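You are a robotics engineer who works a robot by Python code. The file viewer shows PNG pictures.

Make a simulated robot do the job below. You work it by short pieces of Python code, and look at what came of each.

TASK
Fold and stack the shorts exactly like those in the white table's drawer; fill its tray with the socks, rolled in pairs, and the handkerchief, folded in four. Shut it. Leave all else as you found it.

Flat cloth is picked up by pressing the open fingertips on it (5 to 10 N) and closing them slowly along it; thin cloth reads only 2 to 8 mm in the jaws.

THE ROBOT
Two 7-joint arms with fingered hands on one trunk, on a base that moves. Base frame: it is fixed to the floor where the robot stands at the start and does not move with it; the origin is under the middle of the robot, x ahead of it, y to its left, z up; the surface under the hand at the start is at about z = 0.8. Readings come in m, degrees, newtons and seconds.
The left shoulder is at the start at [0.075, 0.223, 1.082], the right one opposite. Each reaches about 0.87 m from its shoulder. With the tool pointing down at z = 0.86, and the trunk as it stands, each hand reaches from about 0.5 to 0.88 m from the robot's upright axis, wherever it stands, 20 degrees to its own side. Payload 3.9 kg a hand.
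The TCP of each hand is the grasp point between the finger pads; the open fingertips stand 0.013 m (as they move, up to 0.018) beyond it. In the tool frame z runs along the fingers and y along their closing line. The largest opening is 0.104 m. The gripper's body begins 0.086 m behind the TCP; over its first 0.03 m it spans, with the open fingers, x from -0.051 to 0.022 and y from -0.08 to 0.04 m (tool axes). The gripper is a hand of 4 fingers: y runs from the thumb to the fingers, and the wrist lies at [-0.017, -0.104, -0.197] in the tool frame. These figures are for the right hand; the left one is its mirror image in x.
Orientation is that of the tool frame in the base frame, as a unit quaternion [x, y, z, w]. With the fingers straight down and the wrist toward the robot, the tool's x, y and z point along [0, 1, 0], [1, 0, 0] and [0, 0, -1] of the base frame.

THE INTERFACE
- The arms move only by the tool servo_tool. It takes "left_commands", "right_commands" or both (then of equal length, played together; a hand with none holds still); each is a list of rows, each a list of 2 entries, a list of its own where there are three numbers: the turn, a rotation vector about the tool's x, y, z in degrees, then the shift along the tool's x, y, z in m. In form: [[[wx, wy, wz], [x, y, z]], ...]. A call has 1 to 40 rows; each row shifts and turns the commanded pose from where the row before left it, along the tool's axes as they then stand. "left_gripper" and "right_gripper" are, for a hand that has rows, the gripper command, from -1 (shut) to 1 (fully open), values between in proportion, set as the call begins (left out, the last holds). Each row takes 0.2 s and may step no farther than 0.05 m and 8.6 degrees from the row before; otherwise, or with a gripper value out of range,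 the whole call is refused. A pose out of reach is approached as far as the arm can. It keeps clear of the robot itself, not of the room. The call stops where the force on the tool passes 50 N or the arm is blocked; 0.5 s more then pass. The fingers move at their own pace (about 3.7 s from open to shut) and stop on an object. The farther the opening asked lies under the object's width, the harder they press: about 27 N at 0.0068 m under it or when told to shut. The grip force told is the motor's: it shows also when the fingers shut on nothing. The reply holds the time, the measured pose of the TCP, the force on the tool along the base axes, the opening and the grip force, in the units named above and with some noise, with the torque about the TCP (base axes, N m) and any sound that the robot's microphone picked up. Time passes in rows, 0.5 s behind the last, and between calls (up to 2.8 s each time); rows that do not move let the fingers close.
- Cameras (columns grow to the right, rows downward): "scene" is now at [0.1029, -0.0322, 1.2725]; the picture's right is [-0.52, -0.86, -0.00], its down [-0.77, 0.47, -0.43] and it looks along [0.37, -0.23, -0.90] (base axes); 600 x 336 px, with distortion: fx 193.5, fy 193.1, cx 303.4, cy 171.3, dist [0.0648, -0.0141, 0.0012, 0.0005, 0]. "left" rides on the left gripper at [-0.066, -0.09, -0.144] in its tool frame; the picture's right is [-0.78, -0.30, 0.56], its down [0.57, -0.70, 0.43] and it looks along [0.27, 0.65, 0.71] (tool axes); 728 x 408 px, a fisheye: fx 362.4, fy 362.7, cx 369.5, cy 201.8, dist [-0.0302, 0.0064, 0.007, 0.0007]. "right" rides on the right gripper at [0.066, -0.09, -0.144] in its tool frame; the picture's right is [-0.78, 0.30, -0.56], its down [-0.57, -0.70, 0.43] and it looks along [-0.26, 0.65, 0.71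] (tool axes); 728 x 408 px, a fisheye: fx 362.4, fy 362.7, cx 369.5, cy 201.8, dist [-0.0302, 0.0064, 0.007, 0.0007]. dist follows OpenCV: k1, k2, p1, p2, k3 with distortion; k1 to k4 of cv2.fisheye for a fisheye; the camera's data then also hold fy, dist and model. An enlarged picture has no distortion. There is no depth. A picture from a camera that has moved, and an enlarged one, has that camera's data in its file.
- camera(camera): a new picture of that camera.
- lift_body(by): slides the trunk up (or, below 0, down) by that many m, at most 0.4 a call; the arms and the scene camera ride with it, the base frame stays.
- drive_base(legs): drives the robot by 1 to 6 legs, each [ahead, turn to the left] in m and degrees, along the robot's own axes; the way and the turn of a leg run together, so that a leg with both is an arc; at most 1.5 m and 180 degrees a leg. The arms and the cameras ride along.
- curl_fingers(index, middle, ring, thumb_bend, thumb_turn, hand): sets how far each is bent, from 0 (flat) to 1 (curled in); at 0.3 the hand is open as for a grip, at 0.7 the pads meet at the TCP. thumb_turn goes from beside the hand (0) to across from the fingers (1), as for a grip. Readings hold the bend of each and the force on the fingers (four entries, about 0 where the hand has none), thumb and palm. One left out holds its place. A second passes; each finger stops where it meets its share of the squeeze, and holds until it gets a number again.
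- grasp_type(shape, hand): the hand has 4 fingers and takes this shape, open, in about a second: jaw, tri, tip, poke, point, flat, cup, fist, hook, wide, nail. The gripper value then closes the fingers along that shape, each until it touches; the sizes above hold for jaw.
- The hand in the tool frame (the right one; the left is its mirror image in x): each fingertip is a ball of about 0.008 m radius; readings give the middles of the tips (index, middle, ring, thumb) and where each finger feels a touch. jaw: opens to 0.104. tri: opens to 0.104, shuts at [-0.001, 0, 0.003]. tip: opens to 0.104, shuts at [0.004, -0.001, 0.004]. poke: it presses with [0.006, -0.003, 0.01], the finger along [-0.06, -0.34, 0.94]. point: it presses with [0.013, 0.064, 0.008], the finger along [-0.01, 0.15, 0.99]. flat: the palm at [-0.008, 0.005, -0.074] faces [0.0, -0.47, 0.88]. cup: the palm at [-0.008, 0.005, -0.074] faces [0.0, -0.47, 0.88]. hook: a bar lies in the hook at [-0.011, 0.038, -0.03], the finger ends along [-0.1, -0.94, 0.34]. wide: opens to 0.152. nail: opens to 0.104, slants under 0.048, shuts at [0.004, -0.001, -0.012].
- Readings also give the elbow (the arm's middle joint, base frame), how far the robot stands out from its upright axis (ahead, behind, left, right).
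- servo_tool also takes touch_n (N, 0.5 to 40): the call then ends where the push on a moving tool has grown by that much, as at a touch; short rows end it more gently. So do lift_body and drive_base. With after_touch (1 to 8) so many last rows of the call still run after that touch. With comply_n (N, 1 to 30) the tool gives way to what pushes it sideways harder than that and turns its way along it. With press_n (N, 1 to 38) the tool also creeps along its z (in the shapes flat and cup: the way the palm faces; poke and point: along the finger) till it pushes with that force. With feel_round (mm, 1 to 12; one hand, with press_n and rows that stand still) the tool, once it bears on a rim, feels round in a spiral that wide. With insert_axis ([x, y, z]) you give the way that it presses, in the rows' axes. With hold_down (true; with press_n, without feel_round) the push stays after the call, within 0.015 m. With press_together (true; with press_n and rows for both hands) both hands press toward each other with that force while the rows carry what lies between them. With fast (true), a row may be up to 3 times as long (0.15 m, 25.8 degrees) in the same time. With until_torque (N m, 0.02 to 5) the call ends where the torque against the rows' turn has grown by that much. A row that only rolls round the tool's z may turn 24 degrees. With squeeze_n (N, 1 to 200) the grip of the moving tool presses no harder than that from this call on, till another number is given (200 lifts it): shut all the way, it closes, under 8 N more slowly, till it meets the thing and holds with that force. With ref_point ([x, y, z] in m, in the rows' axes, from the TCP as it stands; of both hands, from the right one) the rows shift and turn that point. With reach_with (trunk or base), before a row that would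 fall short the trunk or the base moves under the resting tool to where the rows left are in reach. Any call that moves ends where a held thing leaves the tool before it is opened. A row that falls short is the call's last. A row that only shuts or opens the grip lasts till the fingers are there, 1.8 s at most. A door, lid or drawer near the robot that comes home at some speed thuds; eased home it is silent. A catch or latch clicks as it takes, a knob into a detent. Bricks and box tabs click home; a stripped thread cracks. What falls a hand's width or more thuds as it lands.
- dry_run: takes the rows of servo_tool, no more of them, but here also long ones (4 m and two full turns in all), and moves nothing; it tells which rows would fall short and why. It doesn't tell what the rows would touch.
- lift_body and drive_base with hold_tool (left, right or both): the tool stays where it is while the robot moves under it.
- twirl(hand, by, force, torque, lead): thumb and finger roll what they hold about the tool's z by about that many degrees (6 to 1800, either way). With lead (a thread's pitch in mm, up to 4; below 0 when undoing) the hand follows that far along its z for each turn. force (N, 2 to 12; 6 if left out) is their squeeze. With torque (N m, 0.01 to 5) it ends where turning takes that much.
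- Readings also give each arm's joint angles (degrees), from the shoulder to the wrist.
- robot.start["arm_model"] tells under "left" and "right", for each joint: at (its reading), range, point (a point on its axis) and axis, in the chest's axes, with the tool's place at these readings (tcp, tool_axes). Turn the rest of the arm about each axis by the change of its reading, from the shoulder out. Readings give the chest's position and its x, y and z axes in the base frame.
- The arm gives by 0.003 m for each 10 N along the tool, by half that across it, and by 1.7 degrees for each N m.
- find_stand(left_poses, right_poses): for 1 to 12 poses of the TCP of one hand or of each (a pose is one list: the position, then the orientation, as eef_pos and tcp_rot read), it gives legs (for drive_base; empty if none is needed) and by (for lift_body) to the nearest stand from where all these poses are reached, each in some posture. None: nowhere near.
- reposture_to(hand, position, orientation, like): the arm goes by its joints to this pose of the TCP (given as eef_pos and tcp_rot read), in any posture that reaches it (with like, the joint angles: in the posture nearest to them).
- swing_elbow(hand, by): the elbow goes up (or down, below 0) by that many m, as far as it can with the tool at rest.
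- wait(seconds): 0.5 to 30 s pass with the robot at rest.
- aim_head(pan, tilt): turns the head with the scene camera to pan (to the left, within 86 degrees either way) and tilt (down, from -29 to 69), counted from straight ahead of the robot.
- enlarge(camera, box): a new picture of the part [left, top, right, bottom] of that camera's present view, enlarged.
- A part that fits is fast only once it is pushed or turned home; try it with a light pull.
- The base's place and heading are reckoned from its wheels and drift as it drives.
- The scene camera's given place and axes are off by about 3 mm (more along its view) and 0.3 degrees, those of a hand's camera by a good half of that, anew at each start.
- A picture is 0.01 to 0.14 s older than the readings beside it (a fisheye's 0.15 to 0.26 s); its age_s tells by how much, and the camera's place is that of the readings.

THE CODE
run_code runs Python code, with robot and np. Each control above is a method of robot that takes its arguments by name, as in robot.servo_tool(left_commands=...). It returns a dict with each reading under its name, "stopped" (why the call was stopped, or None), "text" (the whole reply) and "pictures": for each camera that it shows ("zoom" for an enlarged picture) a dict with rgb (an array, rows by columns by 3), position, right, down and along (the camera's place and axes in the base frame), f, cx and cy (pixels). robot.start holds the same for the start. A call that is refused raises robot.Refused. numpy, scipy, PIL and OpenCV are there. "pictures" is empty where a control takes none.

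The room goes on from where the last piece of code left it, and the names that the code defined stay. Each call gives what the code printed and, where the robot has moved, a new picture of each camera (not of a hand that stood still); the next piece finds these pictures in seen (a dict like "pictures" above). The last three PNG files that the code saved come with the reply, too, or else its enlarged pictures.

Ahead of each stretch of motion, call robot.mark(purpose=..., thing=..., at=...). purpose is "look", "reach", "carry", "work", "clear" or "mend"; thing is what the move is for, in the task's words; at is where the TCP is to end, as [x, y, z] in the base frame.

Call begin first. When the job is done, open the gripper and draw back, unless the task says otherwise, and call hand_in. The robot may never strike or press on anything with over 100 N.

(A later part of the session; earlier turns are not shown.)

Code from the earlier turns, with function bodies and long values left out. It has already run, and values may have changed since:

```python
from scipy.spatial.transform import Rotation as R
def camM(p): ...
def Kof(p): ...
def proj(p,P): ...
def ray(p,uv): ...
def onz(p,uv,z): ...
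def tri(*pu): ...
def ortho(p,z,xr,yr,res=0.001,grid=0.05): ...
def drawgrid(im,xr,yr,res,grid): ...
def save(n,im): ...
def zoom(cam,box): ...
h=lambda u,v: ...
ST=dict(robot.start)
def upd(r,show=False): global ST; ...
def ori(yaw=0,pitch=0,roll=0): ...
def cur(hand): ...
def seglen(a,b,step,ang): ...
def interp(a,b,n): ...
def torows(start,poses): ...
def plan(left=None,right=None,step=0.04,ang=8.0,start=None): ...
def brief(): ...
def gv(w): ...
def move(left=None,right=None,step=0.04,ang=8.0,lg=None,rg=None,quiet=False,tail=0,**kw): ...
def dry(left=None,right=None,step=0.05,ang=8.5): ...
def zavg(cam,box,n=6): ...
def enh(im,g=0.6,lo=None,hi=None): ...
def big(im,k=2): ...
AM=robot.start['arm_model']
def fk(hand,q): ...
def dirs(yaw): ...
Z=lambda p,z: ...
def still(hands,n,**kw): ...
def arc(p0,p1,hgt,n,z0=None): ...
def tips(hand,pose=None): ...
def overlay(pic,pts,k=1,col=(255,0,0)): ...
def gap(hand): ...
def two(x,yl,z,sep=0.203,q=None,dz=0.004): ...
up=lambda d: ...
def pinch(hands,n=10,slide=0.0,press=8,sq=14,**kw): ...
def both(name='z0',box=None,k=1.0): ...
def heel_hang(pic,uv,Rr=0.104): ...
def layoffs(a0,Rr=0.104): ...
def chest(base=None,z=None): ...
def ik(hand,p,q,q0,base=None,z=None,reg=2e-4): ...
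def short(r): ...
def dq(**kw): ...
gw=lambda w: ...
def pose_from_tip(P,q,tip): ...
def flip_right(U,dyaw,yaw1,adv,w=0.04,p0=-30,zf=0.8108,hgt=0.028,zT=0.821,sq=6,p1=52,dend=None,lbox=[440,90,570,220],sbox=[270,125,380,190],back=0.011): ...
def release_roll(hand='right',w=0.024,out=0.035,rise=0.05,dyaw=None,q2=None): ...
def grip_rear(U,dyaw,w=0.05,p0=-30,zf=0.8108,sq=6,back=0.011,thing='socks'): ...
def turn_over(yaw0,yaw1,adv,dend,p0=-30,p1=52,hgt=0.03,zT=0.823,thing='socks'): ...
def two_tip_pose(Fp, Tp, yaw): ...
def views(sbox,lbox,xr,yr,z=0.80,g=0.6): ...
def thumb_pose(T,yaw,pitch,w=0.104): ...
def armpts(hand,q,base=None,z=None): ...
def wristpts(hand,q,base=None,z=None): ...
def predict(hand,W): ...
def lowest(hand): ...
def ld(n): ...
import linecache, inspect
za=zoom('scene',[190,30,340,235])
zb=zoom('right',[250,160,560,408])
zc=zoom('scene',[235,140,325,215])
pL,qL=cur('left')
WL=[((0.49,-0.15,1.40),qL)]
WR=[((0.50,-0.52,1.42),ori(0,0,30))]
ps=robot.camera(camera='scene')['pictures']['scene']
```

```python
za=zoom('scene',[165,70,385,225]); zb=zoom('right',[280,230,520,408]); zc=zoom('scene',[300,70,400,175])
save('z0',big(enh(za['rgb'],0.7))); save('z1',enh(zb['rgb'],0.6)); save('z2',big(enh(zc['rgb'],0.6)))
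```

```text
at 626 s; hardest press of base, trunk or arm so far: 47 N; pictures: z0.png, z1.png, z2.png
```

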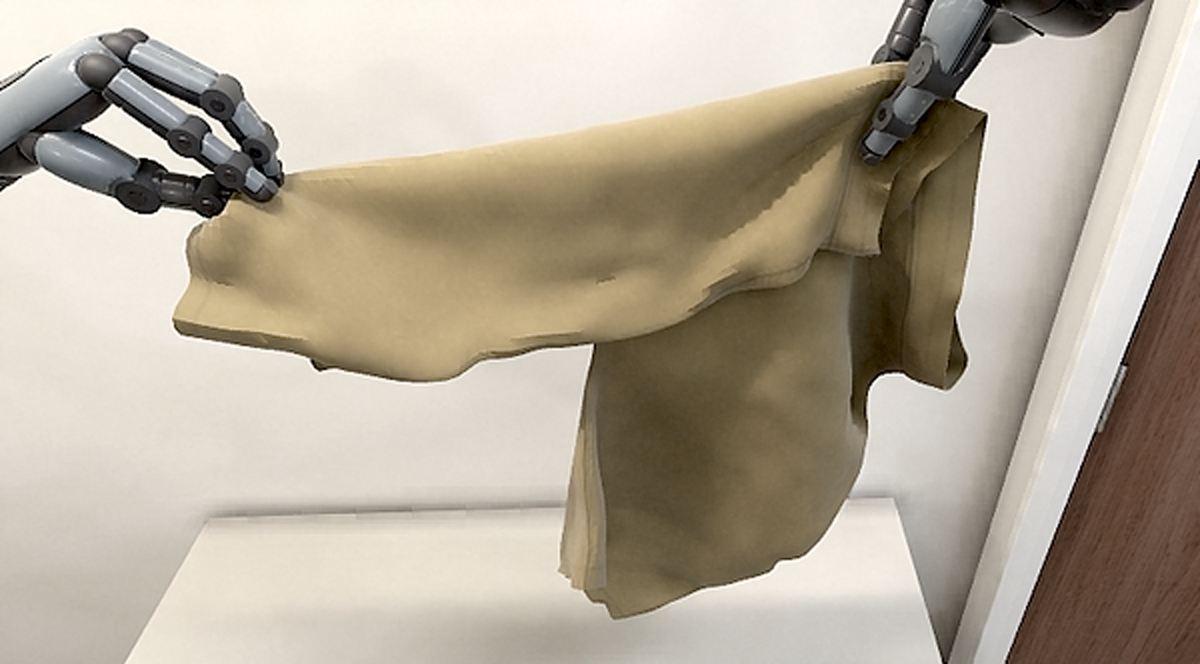

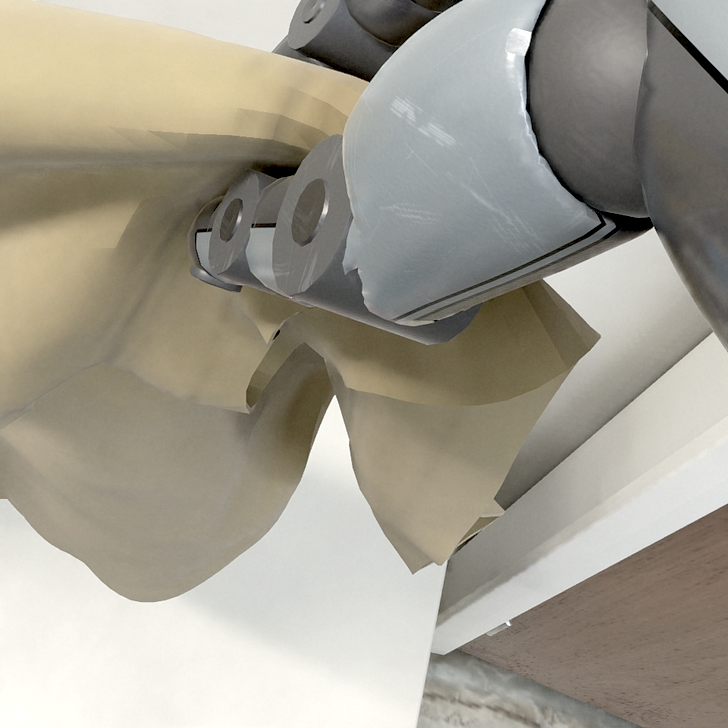

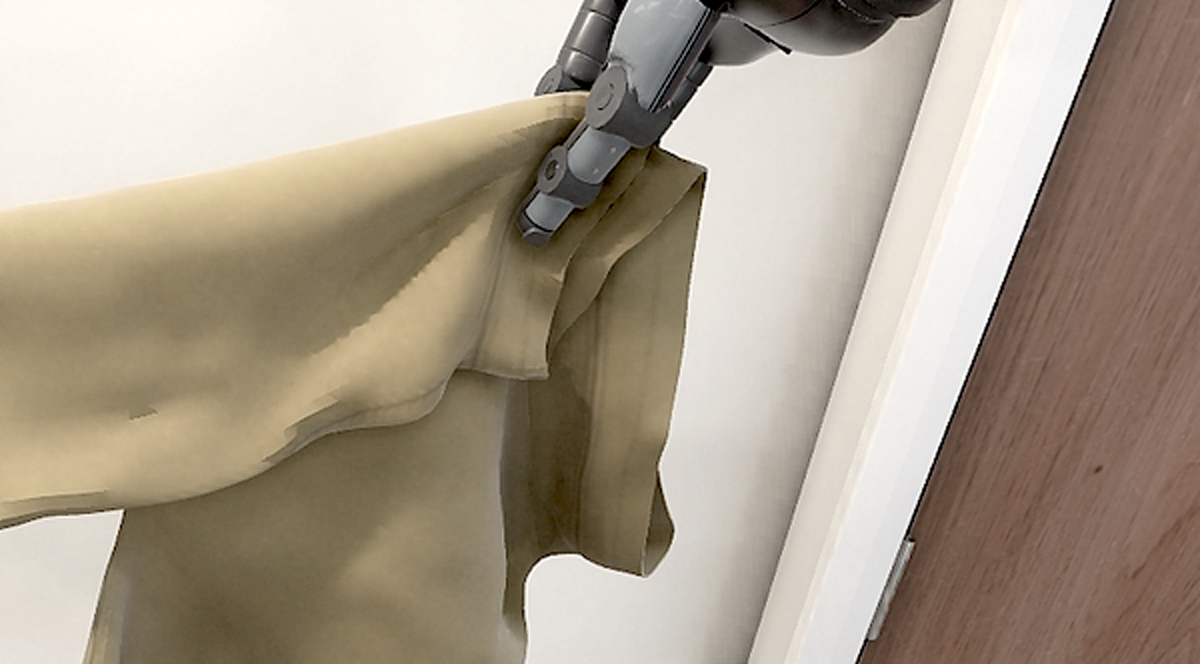

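```python
pR,qR=cur('right'); pL,qL=cur('left')
for P in [(0.48,-0.45,1.42),(0.52,-0.55,1.42)]:
  for o in [(-60,-10,10),(-90,-20,10),(-110,-25,15),(-130,-25,20),(-90,0,30),(-120,0,40)]:
    WR=[(P,ori(*o))]
    print(P,o,dq(right=WR)[:150], predict('right',[(pR+(np.array(P)-pR)*s, ori(o[0]*s,o[1]*s,30+(o[2]-30)*s)) for s in np.linspace(0.2,1,5)])[1])
```

```text
(0.48, -0.45, 1.42) (-60, -10, 10) every row is in reach [ 154.   28. -136.   84.  138.  -68.  107.]
(0.48, -0.45, 1.42) (-90, -20, 10) every row is in reach [ 151.   24. -136.   73.  149.  -80.  127.]
(0.48, -0.45, 1.42) (-110, -25, 15) every row is in reach [ 154.   22. -140.   75.  155.  -77.  146.]
(0.48, -0.45, 1.42) (-130, -25, 20) every row is in reach [ 154.   16. -141.   71.  156.  -83.  166.]
(0.48, -0.45, 1.42) (-90, 0, 30) every row is in reach [ 158.   19. -135.   90.  127.  -74.  155.]
(0.48, -0.45, 1.42) (-120, 0, 40) right hand would fall short: row 10 (row 10: the arm would meet the robot's body; short by 0.008 m and 13.0 degrees; another posture of the arm reache [ 152.   -1. -145.   65.  144.  -94.  170.]
(0.52, -0.55, 1.42) (-60, -10, 10) every row is in reach [ 149.   36. -141.   81.  133.  -66.   98.]
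(0.52, -0.55, 1.42) (-90, -20, 10) every row is in reach [ 145.   31. -140.   69.  144.  -79.  118.]
(0.52, -0.55, 1.42) (-110, -25, 15) every row is in reach [ 148.   29. -145.   72.  149.  -76.  137.]
(0.52, -0.55, 1.42) (-130, -25, 20) every row is in reach [ 148.   25. -145.   70.  148.  -80.  159.]
(0.52, -0.55, 1.42) (-90, 0, 30) every row is in reach [ 153.   30. -141.   92.  117.  -70.  151.]
(0.52, -0.55, 1.42) (-120, 0, 40) every row is in reach [ 146.   13. -145.   72.  130.  -88.  170.]
at 631 s; hardest press of base, trunk or arm so far: 47 N; pictures: scene
```

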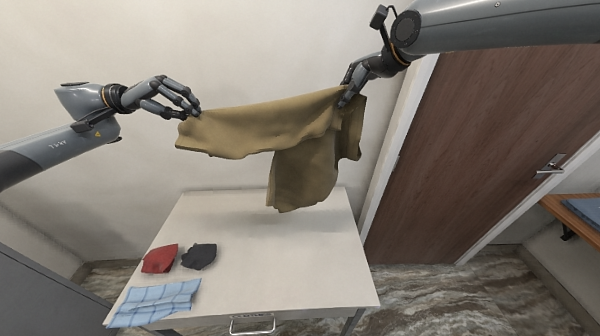

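```python
print(tri((zb,(415,572)),(zc,h(645,575))), tri((zb,(600,338)),(zc,h(706,168))), tri((zb,(247,412)),(zc,h(547,378))))
qV=ori(55,0,-80)
WL=[((0.49,-0.22,1.24),qL),((0.40,-0.12,1.24),ori(-10,30,-45)),((0.30,-0.20,1.22),qV)]
WR=[((0.50,-0.49,1.43),ori(-10,0,25)),((0.50,-0.47,1.43),ori(-60,-12,18)),((0.50,-0.45,1.43),ori(-110,-25,15))]
print(dq(left=WL,right=WR)); print(predict('left',WL))
```

```text
(array([ 0.4911, -0.5962,  1.2275]), [0.0003, 0.0003]) (array([ 0.4861, -0.5833,  1.4321]), [0.001, 0.001]) (array([ 0.4845, -0.5298,  1.3437]), [0.0003, 0.0003])
left hand would fall short: row 13, 14 (row 13: joint 4, 7 at its end (1 is at the shoulder); short by 0.006 m and 2.0 degrees; another posture of the arm reaches the last pose; with reach_with the robot looks for a place from whi
(array([1.17 , 1.17 , 1.145, 1.15 ]), array([-49.,   3.,  -2., 142., 162.,  -1., -70.]))
at 633 s; hardest press of base, trunk or arm so far: 47 N; pictures: scene
```

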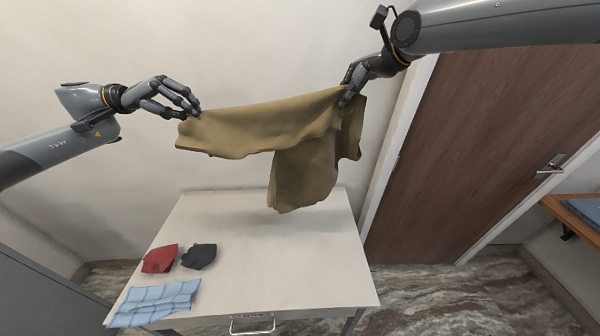

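```python
robot.mark(purpose='work',thing='shorts',at=[0.50,-0.24,1.22])
r=move(left=[((0.50,-0.25,1.21),ori(-88,35))],right=[((0.53,-0.48,1.43),ori(-15,0,25))],step=0.03,ang=6,quiet=True)
robot.mark(purpose='clear',thing='shorts',at=[0.45,-0.13,1.25])
r=move(left=[((0.50,-0.245,1.212),ori(-88,35)),((0.45,-0.13,1.25),ori(-60,40,-10))],right=[((0.54,-0.475,1.43),ori(-45,-8,21)),((0.55,-0.47,1.43),ori(-110,-25,15))],step=0.03,ang=6,lg=gv(0.07),tail=3)
print(gap('left'),gap('right'))
ps=robot.camera(camera='scene')['pictures']['scene']; save('z0',big(enh(ps['rgb'],0.7)))
```

```text
>> ["left joints allow a turn about the tool's z of: [270.0, -90.0]", "right joints allow a turn about the tool's z of: [90.0, -120.0]", 'hardest press of base, trunk or arm so far: 47 N', 'stops so far: 1']
  >> ['left_mean force: [0.11, -0.57, 0.89]', 'right_mean force: [-0.31, 0.15, -2.64]', "left joints allow a turn about the tool's z of: [280.0, -40.0]", "right joints allow a turn about the tool's z of: [20.0, -230.0]", 'hardest press of base, trunk or arm so far: 47 N', 'stops so far: 1']
left [ 0.4484 -0.1312  1.2495] F [-0.1, -0.8, 1.0] w 0.067 gf 0.1 elb [0.044, 0.1169, 1.442] q [46.1, 102.3, -72.9, 103.9, 20.3, 45.2, 70.3]
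right [ 0.5487 -0.4704  1.4302] F [-0.1, 0.5, -2.6] w 0.0 gf 20.1 elb [0.161, -0.5709, 1.6019] q [134.2, 25.7, -120.1, 55.3, 131.4, -90.2, 147.0]
t 638.7 base [-0.1256, -0.3737, -4.9] chest z 1.3809
[0.0871 0.0869] [0.0173 0.0163]
at 639 s; hardest press of base, trunk or arm so far: 47 N; pictures: scene, right, left, z0.png
```

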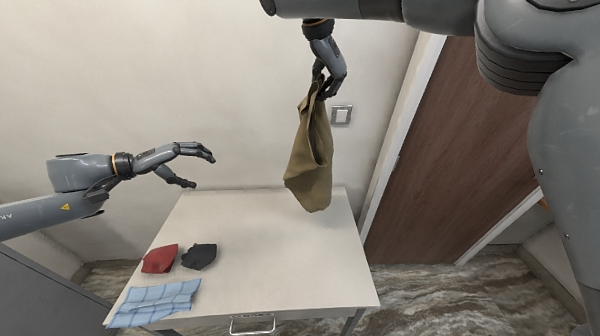

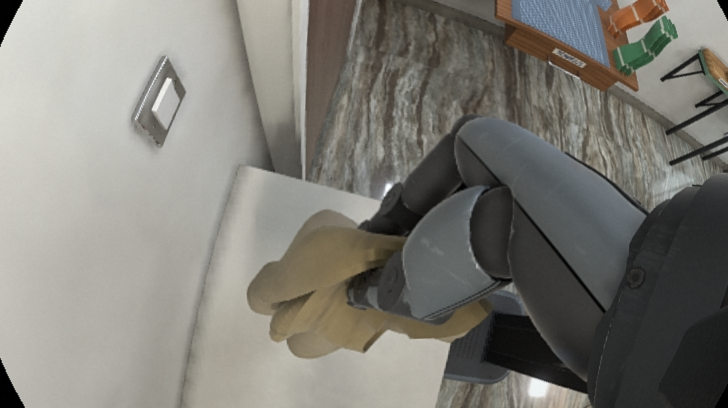

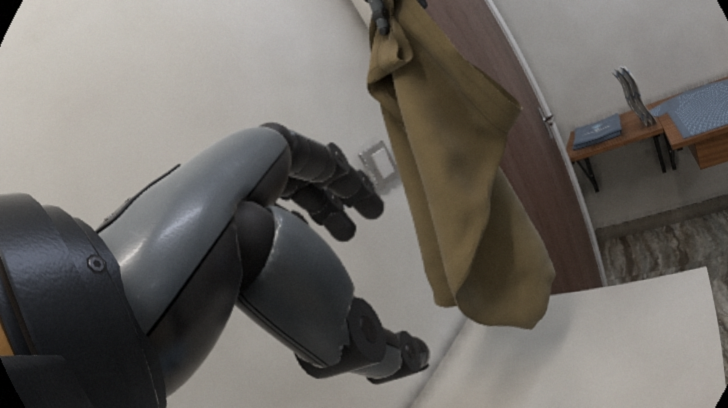

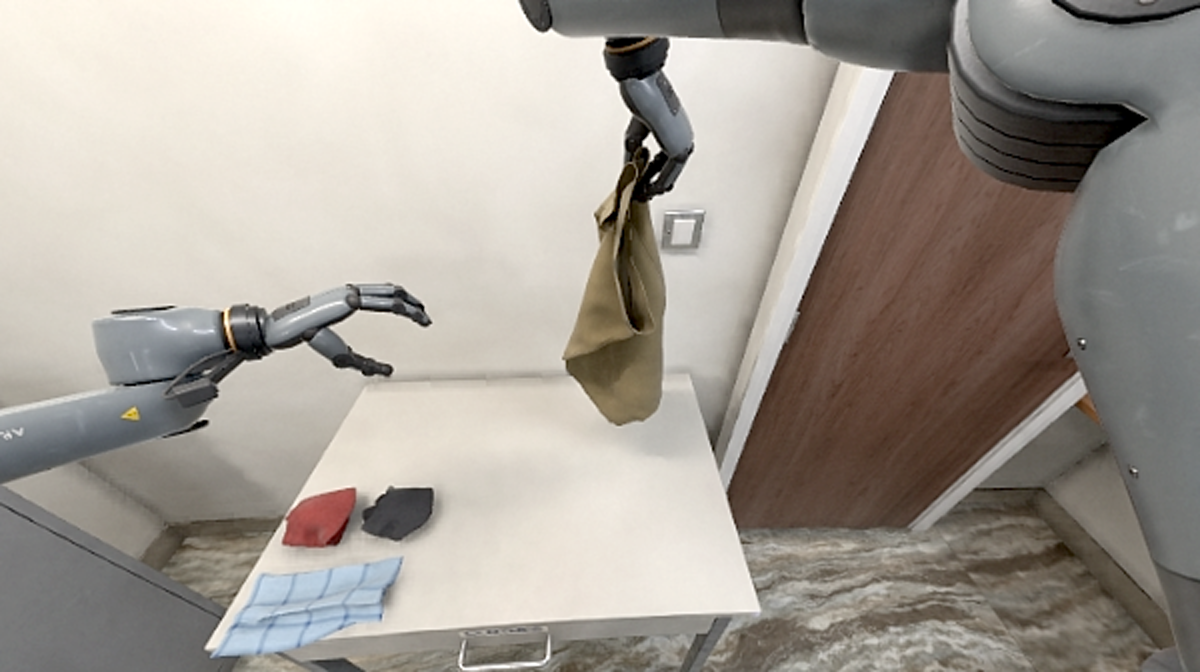

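```python
za=zoom('scene',[265,70,365,220]); zb=zoom('left',[340,0,600,340]); zc=zoom('scene',[295,125,345,180])
save('z0',big(enh(za['rgb'],0.7))); save('z1',enh(zb['rgb'],0.6)); save('z2',big(enh(zc['rgb'],0.6)))
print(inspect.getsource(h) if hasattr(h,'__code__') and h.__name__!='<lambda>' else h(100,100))
```

```text
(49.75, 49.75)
at 642 s; hardest press of base, trunk or arm so far: 47 N; pictures: z0.png, z1.png, z2.png
```

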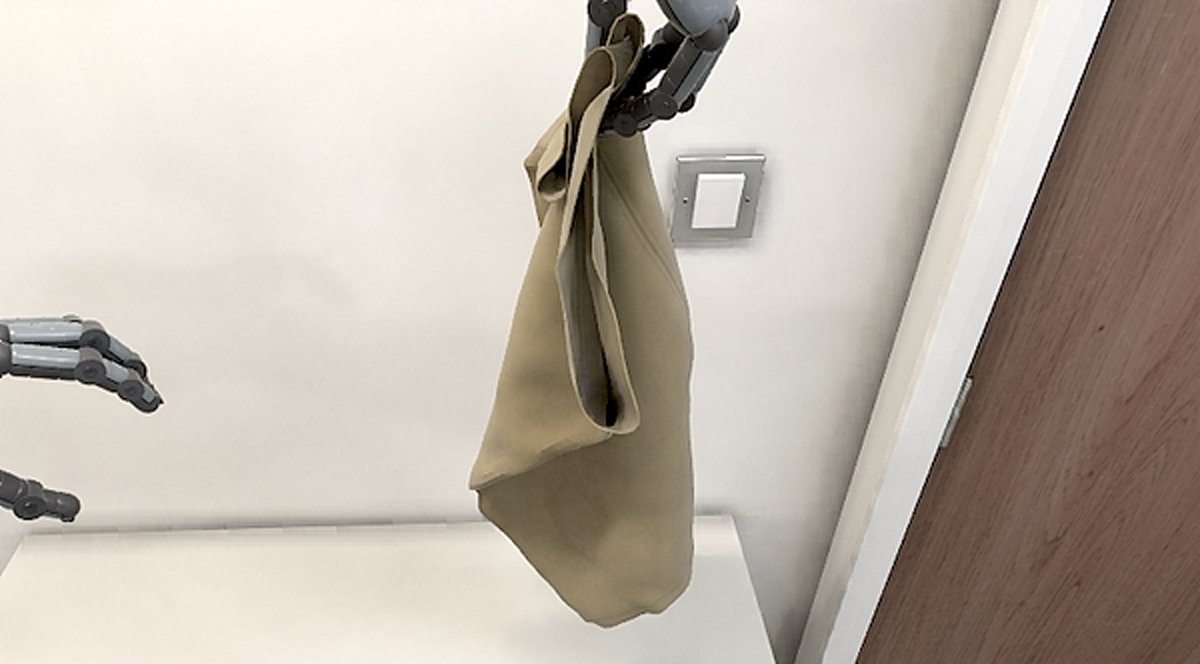

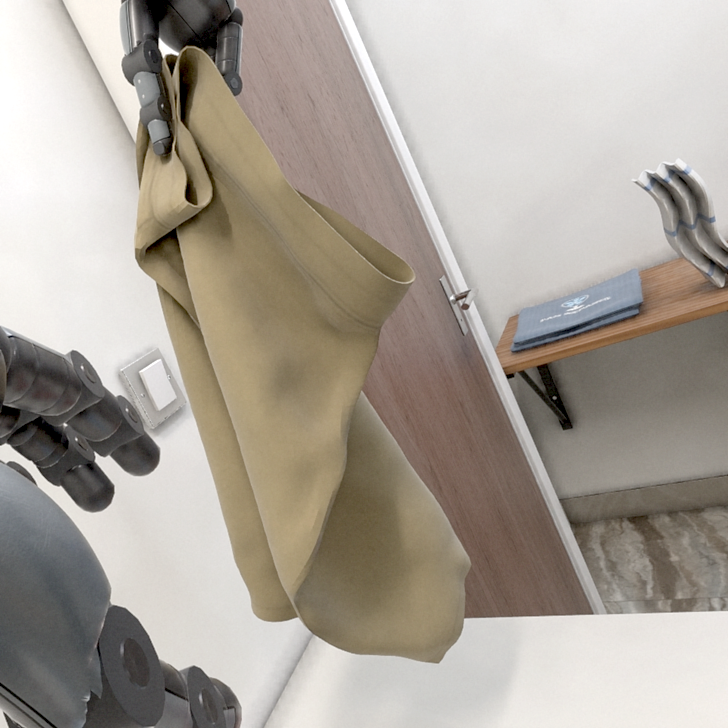

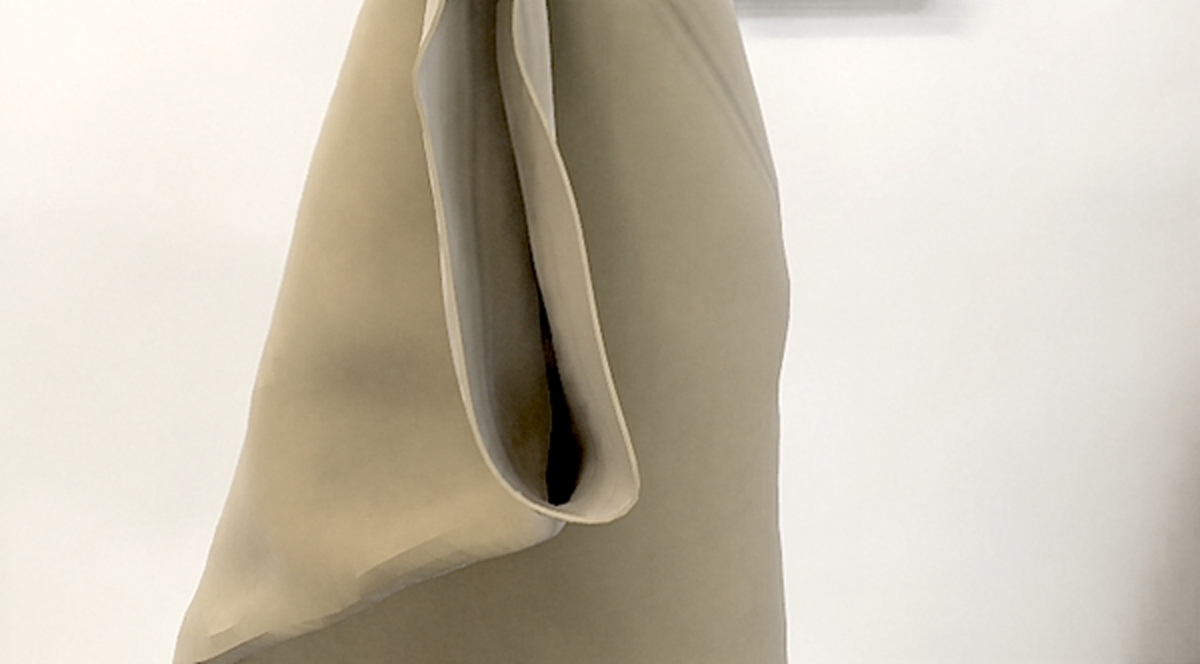

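```python
A=tri((zb,(410,283)),(zc,h(590,521))); B=tri((zb,(378,330)),(zc,h(555,530))); C=tri((zb,(297,192)),(zc,h(417,70))); D=tri((zb,(298,600)),(za,h(472,487))); E=tri((zb,(438,660)),(za,h(606,626)))
print(A,B,C,D,E,sep='\n')
Wtip=A[0]; wdir=(C[0]-A[0]); wdir/=np.linalg.norm(wdir); sdir=(B[0]-A[0]); sdir/=np.linalg.norm(sdir); print(wdir,sdir,np.cross(wdir,sdir))
```

```text
(array([ 0.4419, -0.467 ,  1.2476]), [0.0005, 0.0005])
(array([ 0.4718, -0.4632,  1.2237]), [0.0029, 0.0029])
(array([ 0.4761, -0.4293,  1.3447]), [0.0062, 0.0062])
(array([ 0.5827, -0.3631,  1.0707]), [0.0054, 0.0054])
(array([ 0.5591, -0.4888,  0.8974]), [0.0003, 0.0003])
[0.312  0.3433 0.8859] [ 0.7768  0.0986 -0.622 ] [-0.3009  0.8822 -0.2359]
at 642 s; hardest press of base, trunk or arm so far: 47 N; pictures: none, as the robot has not moved
```

```python
def frame(zv,yv):
    zv=np.array(zv,float); zv/=np.linalg.norm(zv); yv=np.array(yv,float); yv-=zv*(yv@zv); yv/=np.linalg.norm(yv)
    return R.from_matrix(np.c_[np.cross(yv,zv),yv,zv])
G=np.array([0.473,-0.458,1.26])
rng=np.random.default_rng(0)
for zv,yv in [((0.85,-0.35,-0.4),(0.38,0.92,0)),((0.8,-0.5,-0.3),(0.52,0.85,0))]:
    qG=frame(zv,yv); pre=G-qG.apply([0,0,0.09])
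    print(zv,'x',qG.apply([1,0,0]).round(2),'pre',pre.round(3))
    print(dq(left=[((0.38,-0.30,1.28),ori(0,25,-40)),(pre,qG),(G,qG)])[:250])
    for q0 in [[40,40,-50,100,140,-30,0],[20,20,-60,100,120,-60,-20],[60,60,-80,100,-40,60,150],ST['left_joint angles']]:
        q,e1,e2=ik('left',pre,qG,q0); print('  ',q.round(0),round(e1,4),round(e2,1),wristpts('left',q)[0].round(2).tolist())
print(wristpts('right',np.array(ST['right_joint angles']))[0].round(2).tolist(), armpts('right',np.array(ST['right_joint angles']))[1].round(2).tolist())
```

```text
(0.85, -0.35, -0.4) x [-0.37  0.15 -0.92] pre [ 0.397 -0.427  1.296]
left hand would fall short: row 6, 7, 8, 9, 10, 11, 12 (row 6: joint 4 at its end (1 is at the shoulder); short by 0.03 m and 10.0 degrees; another posture of the arm reaches the last pose; with reach_with the robot looks for a pl
   [ 15. -11. -39. 131. 120.  94. -75.] 0.0 0.0 [[0.05, -0.24, 1.11], [0.18, -0.4, 1.39], [0.18, -0.45, 1.36], [0.23, -0.44, 1.34]]
   [  3. -21. -40. 131. 113.  83. -80.] 0.0 0.0 [[-0.01, -0.28, 1.12], [0.18, -0.4, 1.38], [0.18, -0.45, 1.36], [0.23, -0.44, 1.34]]
   [ 15. -12. -48. 112. -64. -93. 124.] 0.0 0.0 [[0.04, -0.25, 1.12], [0.18, -0.5, 1.32], [0.18, -0.45, 1.36], [0.23, -0.44, 1.34]]
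   [  32.    4.  -54.  115.  -46. -110.  136.] 0.0 0.0 [[0.13, -0.19, 1.14], [0.18, -0.49, 1.31], [0.18, -0.45, 1.36], [0.23, -0.44, 1.34]]
(0.8, -0.5, -0.3) x [-0.26  0.16 -0.95] pre [ 0.4   -0.413  1.287]
left hand would fall short: row 6, 7, 8, 9, 10, 11, 12 (row 6: joint 4 at its end (1 is at the shoulder); short by 0.03 m and 10.0 degrees; another posture of the arm reaches the last pose; with reach_with the robot looks for a pl
   [ 22.  14. -36. 137. 145.  95. -60.] 0.0 0.0 [[0.11, -0.12, 1.13], [0.19, -0.35, 1.37], [0.18, -0.4, 1.33], [0.23, -0.39, 1.32]]
   [-11. -21. -36. 138. 127.  62. -87.] 0.0 0.0 [[-0.07, -0.28, 1.12], [0.18, -0.34, 1.34], [0.18, -0.4, 1.33], [0.23, -0.39, 1.32]]
   [ 15.   4. -49. 122. -52. -86. 130.] 0.0 0.0 [[0.06, -0.17, 1.11], [0.17, -0.44, 1.28], [0.18, -0.4, 1.33], [0.23, -0.39, 1.32]]
   [ 23.  13. -53. 123. -45. -94. 138.] 0.0 0.0 [[0.1, -0.14, 1.12], [0.17, -0.43, 1.28], [0.18, -0.4, 1.33], [0.23, -0.39, 1.32]]
[[0.16, -0.57, 1.6], [0.45, -0.39, 1.62], [0.48, -0.44, 1.64], [0.49, -0.45, 1.59]] [[-0.07, -0.53, 1.38], [-0.06, -0.59, 1.41], [0.0, -0.59, 1.48], [0.16, -0.57, 1.6], [0.26, -0.52, 1.63], [0.48, -0.44, 1.64], [0.49, -0.45, 1.59]]
at 646 s; hardest press of base, trunk or arm so far: 47 N; pictures: scene
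```

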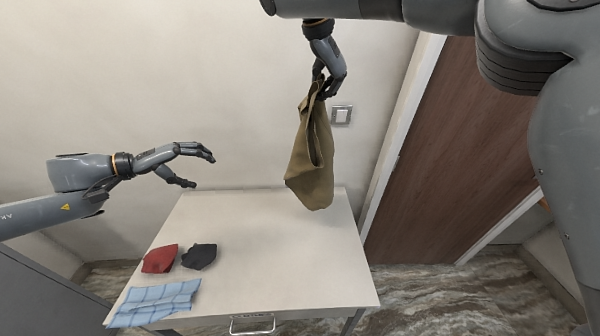

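```python
G=np.array([0.471,-0.460,1.253])
for zv,yv in [((0.92,0.05,-0.38),(0.05,-1,0)),((0.90,-0.1,-0.42),(-0.1,-1,0)),((0.8,0.0,-0.6),(0,-1,0))]:
    qG=frame(zv,yv); pre=G-qG.apply([0,0,0.075])
    print(zv,'x',qG.apply([1,0,0]).round(2),'pre',pre.round(3))
    pL,qL=cur('left')
    qm=qL*R.from_rotvec((qL.inv()*qG).as_rotvec()*0.6)
    W=[((0.385,-0.33,1.28),qm),(pre,qG),(G,qG)]
    print(dq(left=W)[:250]); 
    q=np.array(ST['left_joint angles'])
    for p_,r_ in W:
        q,e1,e2=ik('left',p_,r_,q); print('  ',q.round(0),round(e1,4),round(e2,1),wristpts('left',q)[0].round(2).tolist())
```

```text
(0.92, 0.05, -0.38) x [0.38 0.02 0.92] pre [ 0.402 -0.464  1.282]
every row is in reach
   [  37.   87.  -29.  131. -108.   26.  163.] 0.0001 0.1 [[0.09, 0.11, 1.39], [0.29, -0.16, 1.42], [0.25, -0.2, 1.39], [0.28, -0.23, 1.37]]
   [  60.   48.  -48.  128. -155.   65.  163.] 0.0 0.0 [[0.23, -0.03, 1.32], [0.25, -0.35, 1.42], [0.22, -0.37, 1.37], [0.26, -0.4, 1.36]]
   [  59.   48.  -50.  115. -155.   52.  159.] 0.0 0.0 [[0.23, -0.03, 1.32], [0.32, -0.35, 1.39], [0.29, -0.37, 1.34], [0.33, -0.4, 1.33]]
(0.9, -0.1, -0.42) x [ 0.42 -0.04  0.91] pre [ 0.403 -0.452  1.285]
every row is in reach
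   [ 63.  98. -76. 140.  -2.  -8.  51.] 0.0 0.0 [[0.07, 0.11, 1.45], [0.25, -0.16, 1.33], [0.26, -0.18, 1.39], [0.29, -0.22, 1.37]]
   [ 85.  66. -92. 135.   3. -42.  23.] 0.0 0.0 [[0.21, 0.01, 1.44], [0.24, -0.31, 1.32], [0.24, -0.33, 1.38], [0.28, -0.37, 1.36]]
   [ 81.  60. -92. 120.  -1. -33.  23.] 0.0 0.0 [[0.23, -0.01, 1.41], [0.3, -0.32, 1.29], [0.31, -0.34, 1.35], [0.35, -0.37, 1.33]]
(0.8, 0.0, -0.6) x [0.6 0.  0.8] pre [ 0.411 -0.46   1.298]
every row is in reach
   [ 85.  96. -88. 127. -69.  11. 134.] 0.0002 0.1 [[0.09, 0.1, 1.48], [0.32, -0.15, 1.4], [0.27, -0.19, 1.41], [0.3, -0.23, 1.38]]
   [  87.   60.  -67.  118. -124.   48.  170.] 0.0 0.0 [[0.23, -0.01, 1.45], [0.31, -0.35, 1.47], [0.26, -0.36, 1.43], [0.3, -0.39, 1.4]]
   [  83.   56.  -71.  107. -127.   40.  164.] 0.0 0.0 [[0.24, -0.03, 1.43], [0.37, -0.34, 1.43], [0.32, -0.36, 1.38], [0.36, -0.39, 1.36]]
at 649 s; hardest press of base, trunk or arm so far: 47 N; pictures: scene
```

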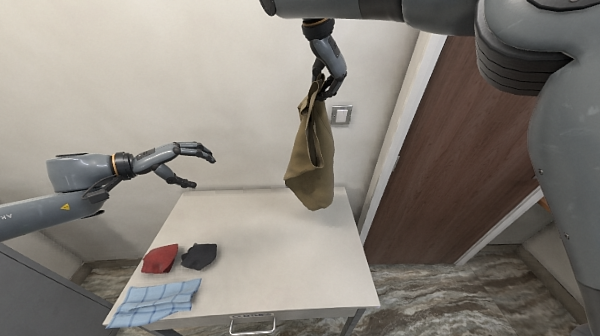

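```python
qG=frame((0.90,-0.05,-0.40),(-0.05,-1,0)); pre=G-qG.apply([0,0,0.08])
pL,qL=cur('left'); qm=qL*R.from_rotvec((qL.inv()*qG).as_rotvec()*0.6)
robot.mark(purpose='reach',thing='shorts',at=G.tolist())
r=move(left=[((0.385,-0.33,1.28),qm),(pre,qG)],step=0.035,ang=7,lg=gv(0.08),tail=1)
za=zoom('scene',[250,100,380,220]); zb=zoom('left',[300,100,600,400])
T=np.vstack([tips('left',(G,qG)),G])
save('z0',overlay(dict(za,rgb=enh(za['rgb'],0.7)),T,2)); save('z1',overlay(dict(zb,rgb=enh(zb['rgb'],0.6)),T)); print(gap('right'))
```

```text
>> ["left joints allow a turn about the tool's z of: [200.0, -150.0]", 'hardest press of base, trunk or arm so far: 47 N', 'stops so far: 1']
left [ 0.3992 -0.4556  1.2864] F [-0.5, 0.3, -0.2] w 0.0774 gf 0.0 elb [0.2159, 0.005, 1.366] q [68.2, 59.0, -75.8, 135.8, 6.6, -53.2, 8.7]
right [ 0.5484 -0.4692  1.4304] F [-0.1, 0.2, -2.8] w 0.0 gf 19.6 elb [0.1612, -0.5709, 1.6011] q [134.2, 25.6, -120.0, 55.0, 131.3, -90.4, 146.8]
t 653.3 base [-0.1256, -0.3737, -4.9] chest z 1.3796
[0.0173 0.0163]
at 654 s; hardest press of base, trunk or arm so far: 47 N; pictures: scene, left, z0.png, z1.png
```

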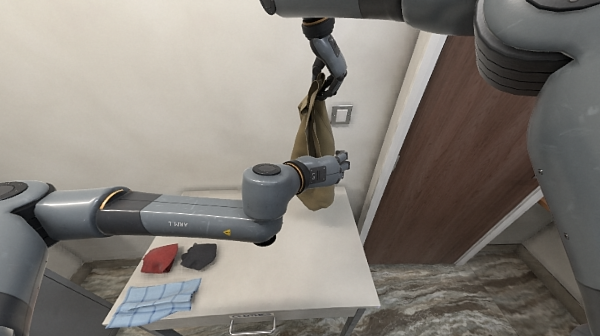

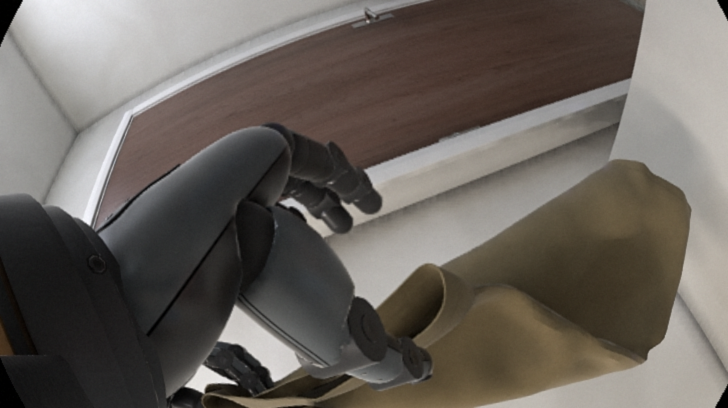

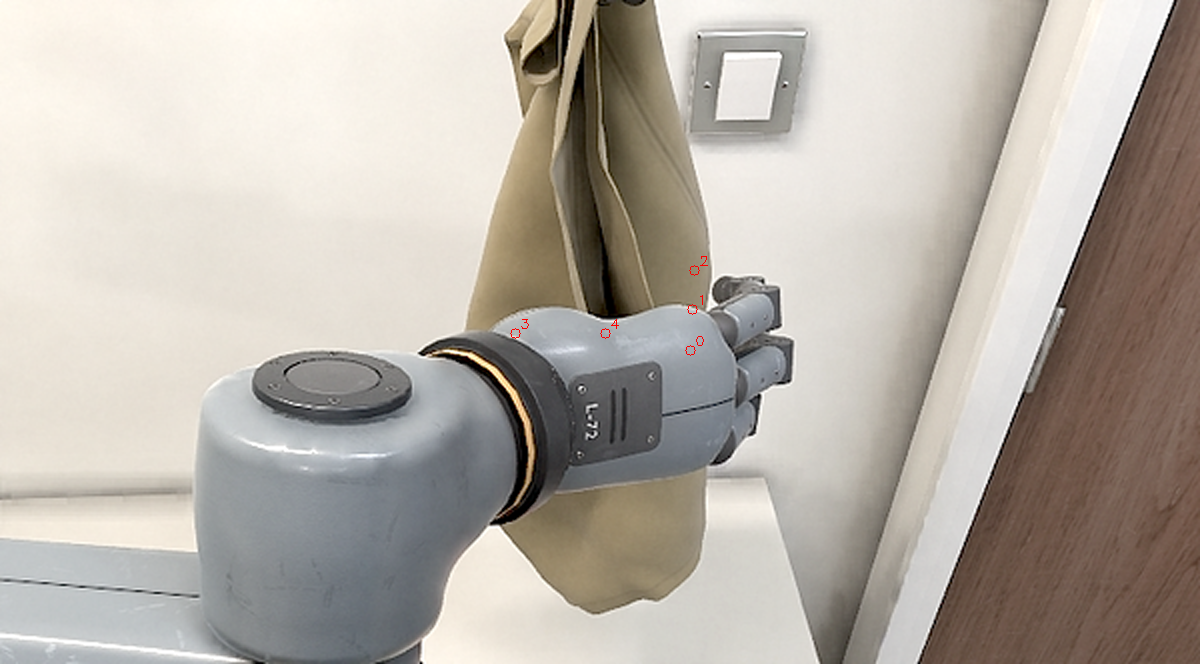

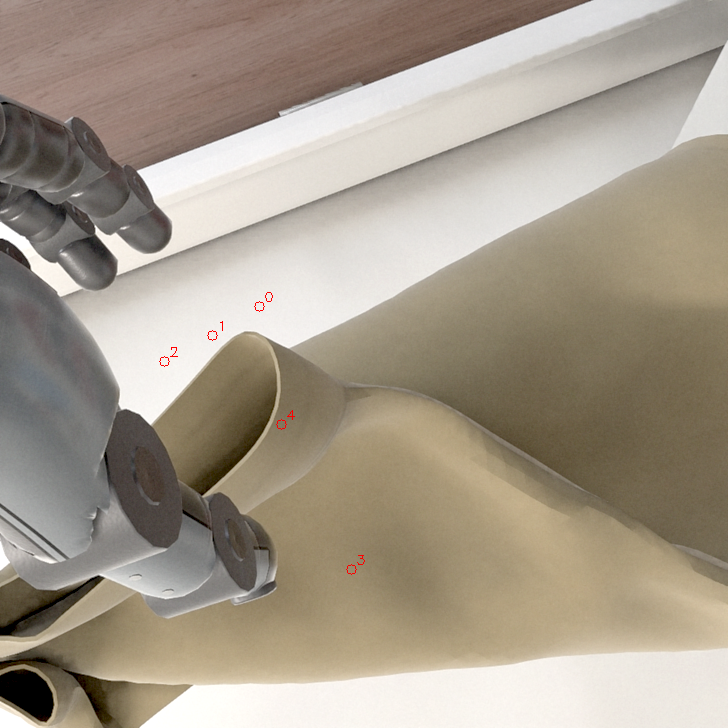

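```python
print(proj(zb,[A[0],B[0]]))
G2=G+np.array([0.003,-0.002,0.0])
r=move(left=[(G2,qG)],step=0.02,ang=7,lg=gv(0.07),quiet=True)
r=still(['left'],14,left_gripper=-1,squeeze_n=20); brief(); print(gap('left'),gap('right'))
za=zoom('scene',[250,100,380,220]); zb=zoom('left',[260,160,520,408])
save('z0',big(enh(za['rgb'],0.7))); save('z1',enh(zb['rgb'],0.6))
```

```text
[[281.8732 360.101 ]
 [354.3458 387.6428]]
  >> ["left joints allow a turn about the tool's z of: [180.0, -130.0]", 'hardest press of base, trunk or arm so far: 47 N', 'stops so far: 1']
  >> ['left_mean force: [-0.52, 0.43, -0.02]', 'right_mean force: [0.02, 0.41, -2.74]', 'hardest press of base, trunk or arm so far: 47 N', 'stops so far: 1']
left [ 0.4744 -0.4628  1.2524] F [-0.5, 0.4, 0.0] w 0.0 gf 20.3 elb [0.224, -0.011, 1.346] q [66.1, 54.1, -76.0, 120.1, 4.8, -41.9, 6.5]
right [ 0.5485 -0.4699  1.4303] F [0.1, 0.3, -2.8] w 0.0 gf 20.1 elb [0.1612, -0.5709, 1.6011] q [134.2, 25.6, -120.0, 55.0, 131.3, -90.4, 146.8]
t 662.9 base [-0.1256, -0.3737, -4.9] chest z 1.3796
[0.0158 0.0159] [0.0173 0.0163]
at 663 s; hardest press of base, trunk or arm so far: 47 N; pictures: scene, left, z0.png, z1.png
```

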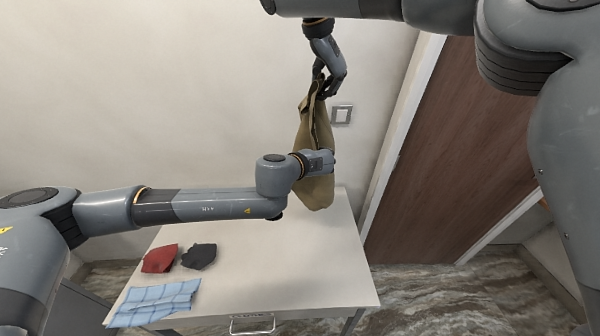

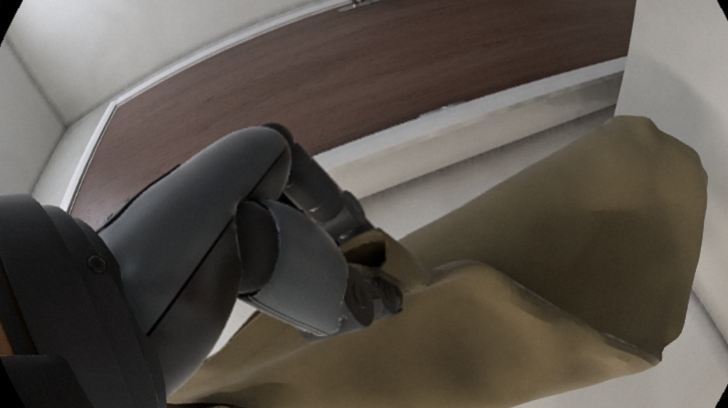

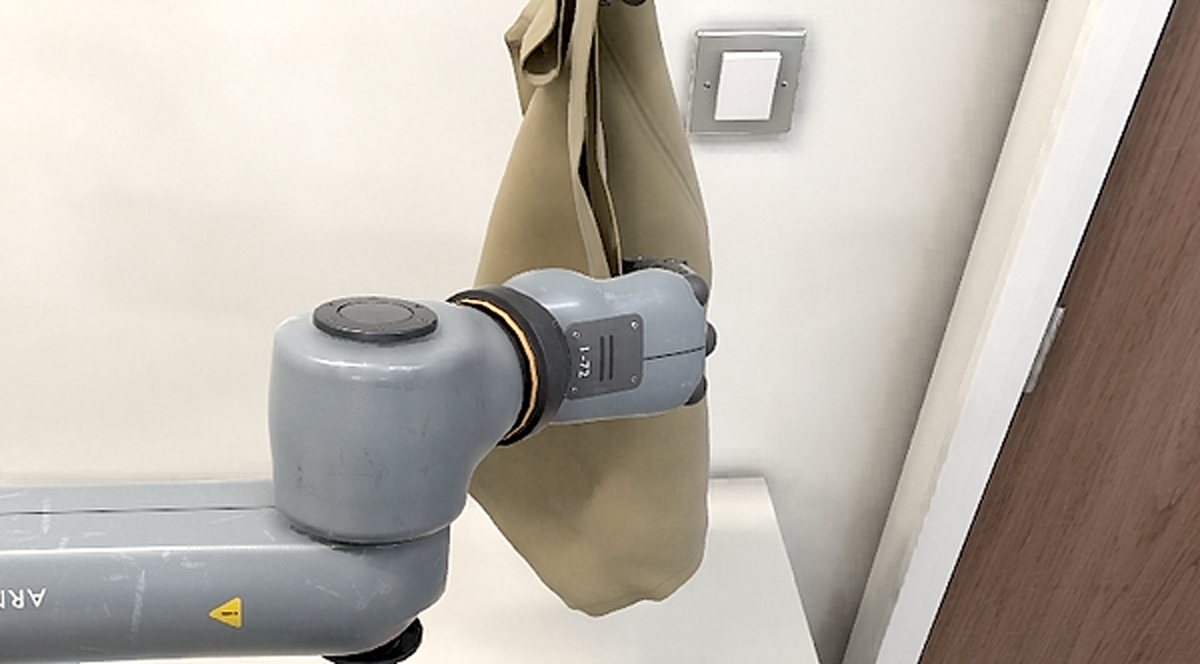

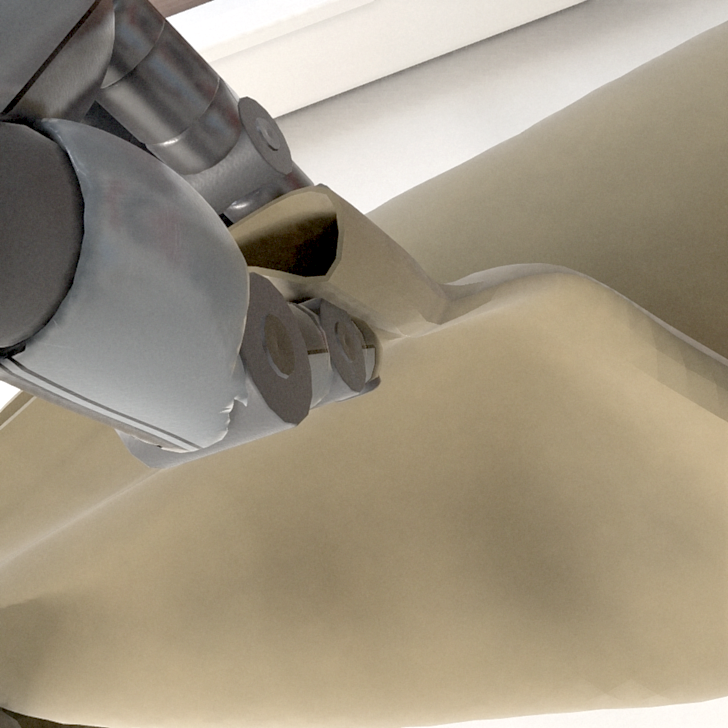

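```python
def yo(yaw,pitch=0,roll=0):
    # yaw about vertical, then pitch toward tool +y, roll toward tool +x (same as ori for small angles)
    return ori(yaw,pitch,roll)
pL,qL=cur('left'); pR,qR=cur('right')
qHR=ori(5,0,75)
for fin in [((0.46,-0.30,1.50),ori(-160,-20,-10)),((0.44,-0.30,1.50),ori(-170,-25,-15))]:
    WL=[((0.44,-0.30,1.38),ori(-120,-10,15)),((0.44,-0.29,1.42),ori(-128,-12,10)),((0.45,-0.29,1.47),ori(-145,-16,0)),fin]
    WR=[((0.56,-0.51,1.40),qR),((0.56,-0.56,1.42),ori(-95,-20,15)),((0.53,-0.62,1.33),ori(-40,-5,35)),((0.50,-0.57,1.19),qHR)]
    print(dq(left=WL,right=WR)[:400])
    for hand,W in (('left',WL),('right',WR)):
        q=np.array(ST[hand+'_joint angles'])
        for p_,r_ in W:
            q,e1,e2=ik(hand,p_,r_,q); print('  ',hand,q.round(0),round(e1,4),round(e2,1),wristpts(hand,q)[0].round(2).tolist())
```

```text
left hand would fall short: row 15, 16, 17 (row 15: joint 5, 6 at its end (1 is at the shoulder); short by 0.007 m and 4.0 degrees; no clear posture reaches the last pose from here; it does with the base 0.1 m ahead and 0.0 to the
   left [  72.   53.  -27.   98.  107. -101.  -55.] 0.0 0.0 [[0.23, -0.02, 1.39], [0.38, -0.24, 1.6], [0.44, -0.22, 1.59], [0.44, -0.25, 1.54]]
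   left [  80.   50.  -29.   87.  111. -112.  -60.] 0.0 0.0 [[0.25, -0.04, 1.42], [0.4, -0.25, 1.65], [0.46, -0.23, 1.63], [0.45, -0.25, 1.58]]
   left [ 120.   49.  -84.   60.  141. -113.  -91.] 0.0001 0.1 [[0.21, -0.11, 1.57], [0.45, -0.31, 1.71], [0.5, -0.28, 1.69], [0.48, -0.29, 1.64]]
   left [ 141.   31. -127.   49.  162. -113. -121.] 0.0112 5.3 [[0.17, -0.2, 1.63], [0.45, -0.38, 1.72], [0.48, -0.33, 1.71], [0.47, -0.33, 1.66]]
   right [ 132.   30. -123.   60.  130.  -85.  146.] 0.0 0.0 [[0.16, -0.6, 1.6], [0.46, -0.43, 1.59], [0.49, -0.47, 1.61], [0.5, -0.49, 1.56]]
   right [ 133.   37. -124.   64.  125.  -83.  129.] 0.0 0.0 [[0.15, -0.63, 1.61], [0.46, -0.47, 1.61], [0.49, -0.52, 1.63], [0.5, -0.54, 1.58]]
   right [ 129.   77. -130.  112.   75.  -34.  116.] 0.0 0.0 [[0.07, -0.8, 1.57], [0.34, -0.64, 1.45], [0.38, -0.66, 1.49], [0.42, -0.66, 1.45]]
   right [  91.   65. -130.   89.   61.   47.  112.] 0.0 0.0 [[0.14, -0.81, 1.44], [0.37, -0.75, 1.19], [0.41, -0.77, 1.22], [0.44, -0.73, 1.21]]
left hand would fall short: row 16, 17 (row 16: joint 5, 6 at its end (1 is at the shoulder); short by 0.004 m and 3.0 degrees; no clear posture reaches the last pose from here; it does with the base 0.1 m ahead and 0.0 to the lef
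   left [  72.   53.  -27.   98.  107. -101.  -55.] 0.0 0.0 [[0.23, -0.02, 1.39], [0.38, -0.24, 1.6], [0.44, -0.22, 1.59], [0.44, -0.25, 1.54]]
   left [  80.   50.  -29.   87.  111. -112.  -60.] 0.0 0.0 [[0.25, -0.04, 1.42], [0.4, -0.25, 1.65], [0.46, -0.23, 1.63], [0.45, -0.25, 1.58]]
   left [ 120.   49.  -84.   60.  141. -113.  -91.] 0.0001 0.1 [[0.21, -0.11, 1.57], [0.45, -0.31, 1.71], [0.5, -0.28, 1.69], [0.48, -0.29, 1.64]]
   left [ 147.   28. -134.   55.  162. -113. -132.] 0.0036 1.8 [[0.14, -0.22, 1.64], [0.42, -0.42, 1.71], [0.46, -0.37, 1.71], [0.44, -0.36, 1.66]]
   right [ 132.   30. -123.   60.  130.  -85.  146.] 0.0 0.0 [[0.16, -0.6, 1.6], [0.46, -0.43, 1.59], [0.49, -0.47, 1.61], [0.5, -0.49, 1.56]]
   right [ 133.   37. -124.   64.  125.  -83.  129.] 0.0 0.0 [[0.15, -0.63, 1.61], [0.46, -0.47, 1.61], [0.49, -0.52, 1.63], [0.5, -0.54, 1.58]]
   right [ 129.   77. -130.  112.   75.  -34.  116.] 0.0 0.0 [[0.07, -0.8, 1.57], [0.34, -0.64, 1.45], [0.38, -0.66, 1.49], [0.42, -0.66, 1.45]]
   right [  91.   65. -130.   89.   61.   47.  112.] 0.0 0.0 [[0.14, -0.81, 1.44], [0.37, -0.75, 1.19], [0.41, -0.77, 1.22], [0.44, -0.73, 1.21]]
at 663 s; hardest press of base, trunk or arm so far: 47 N; pictures: scene
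```

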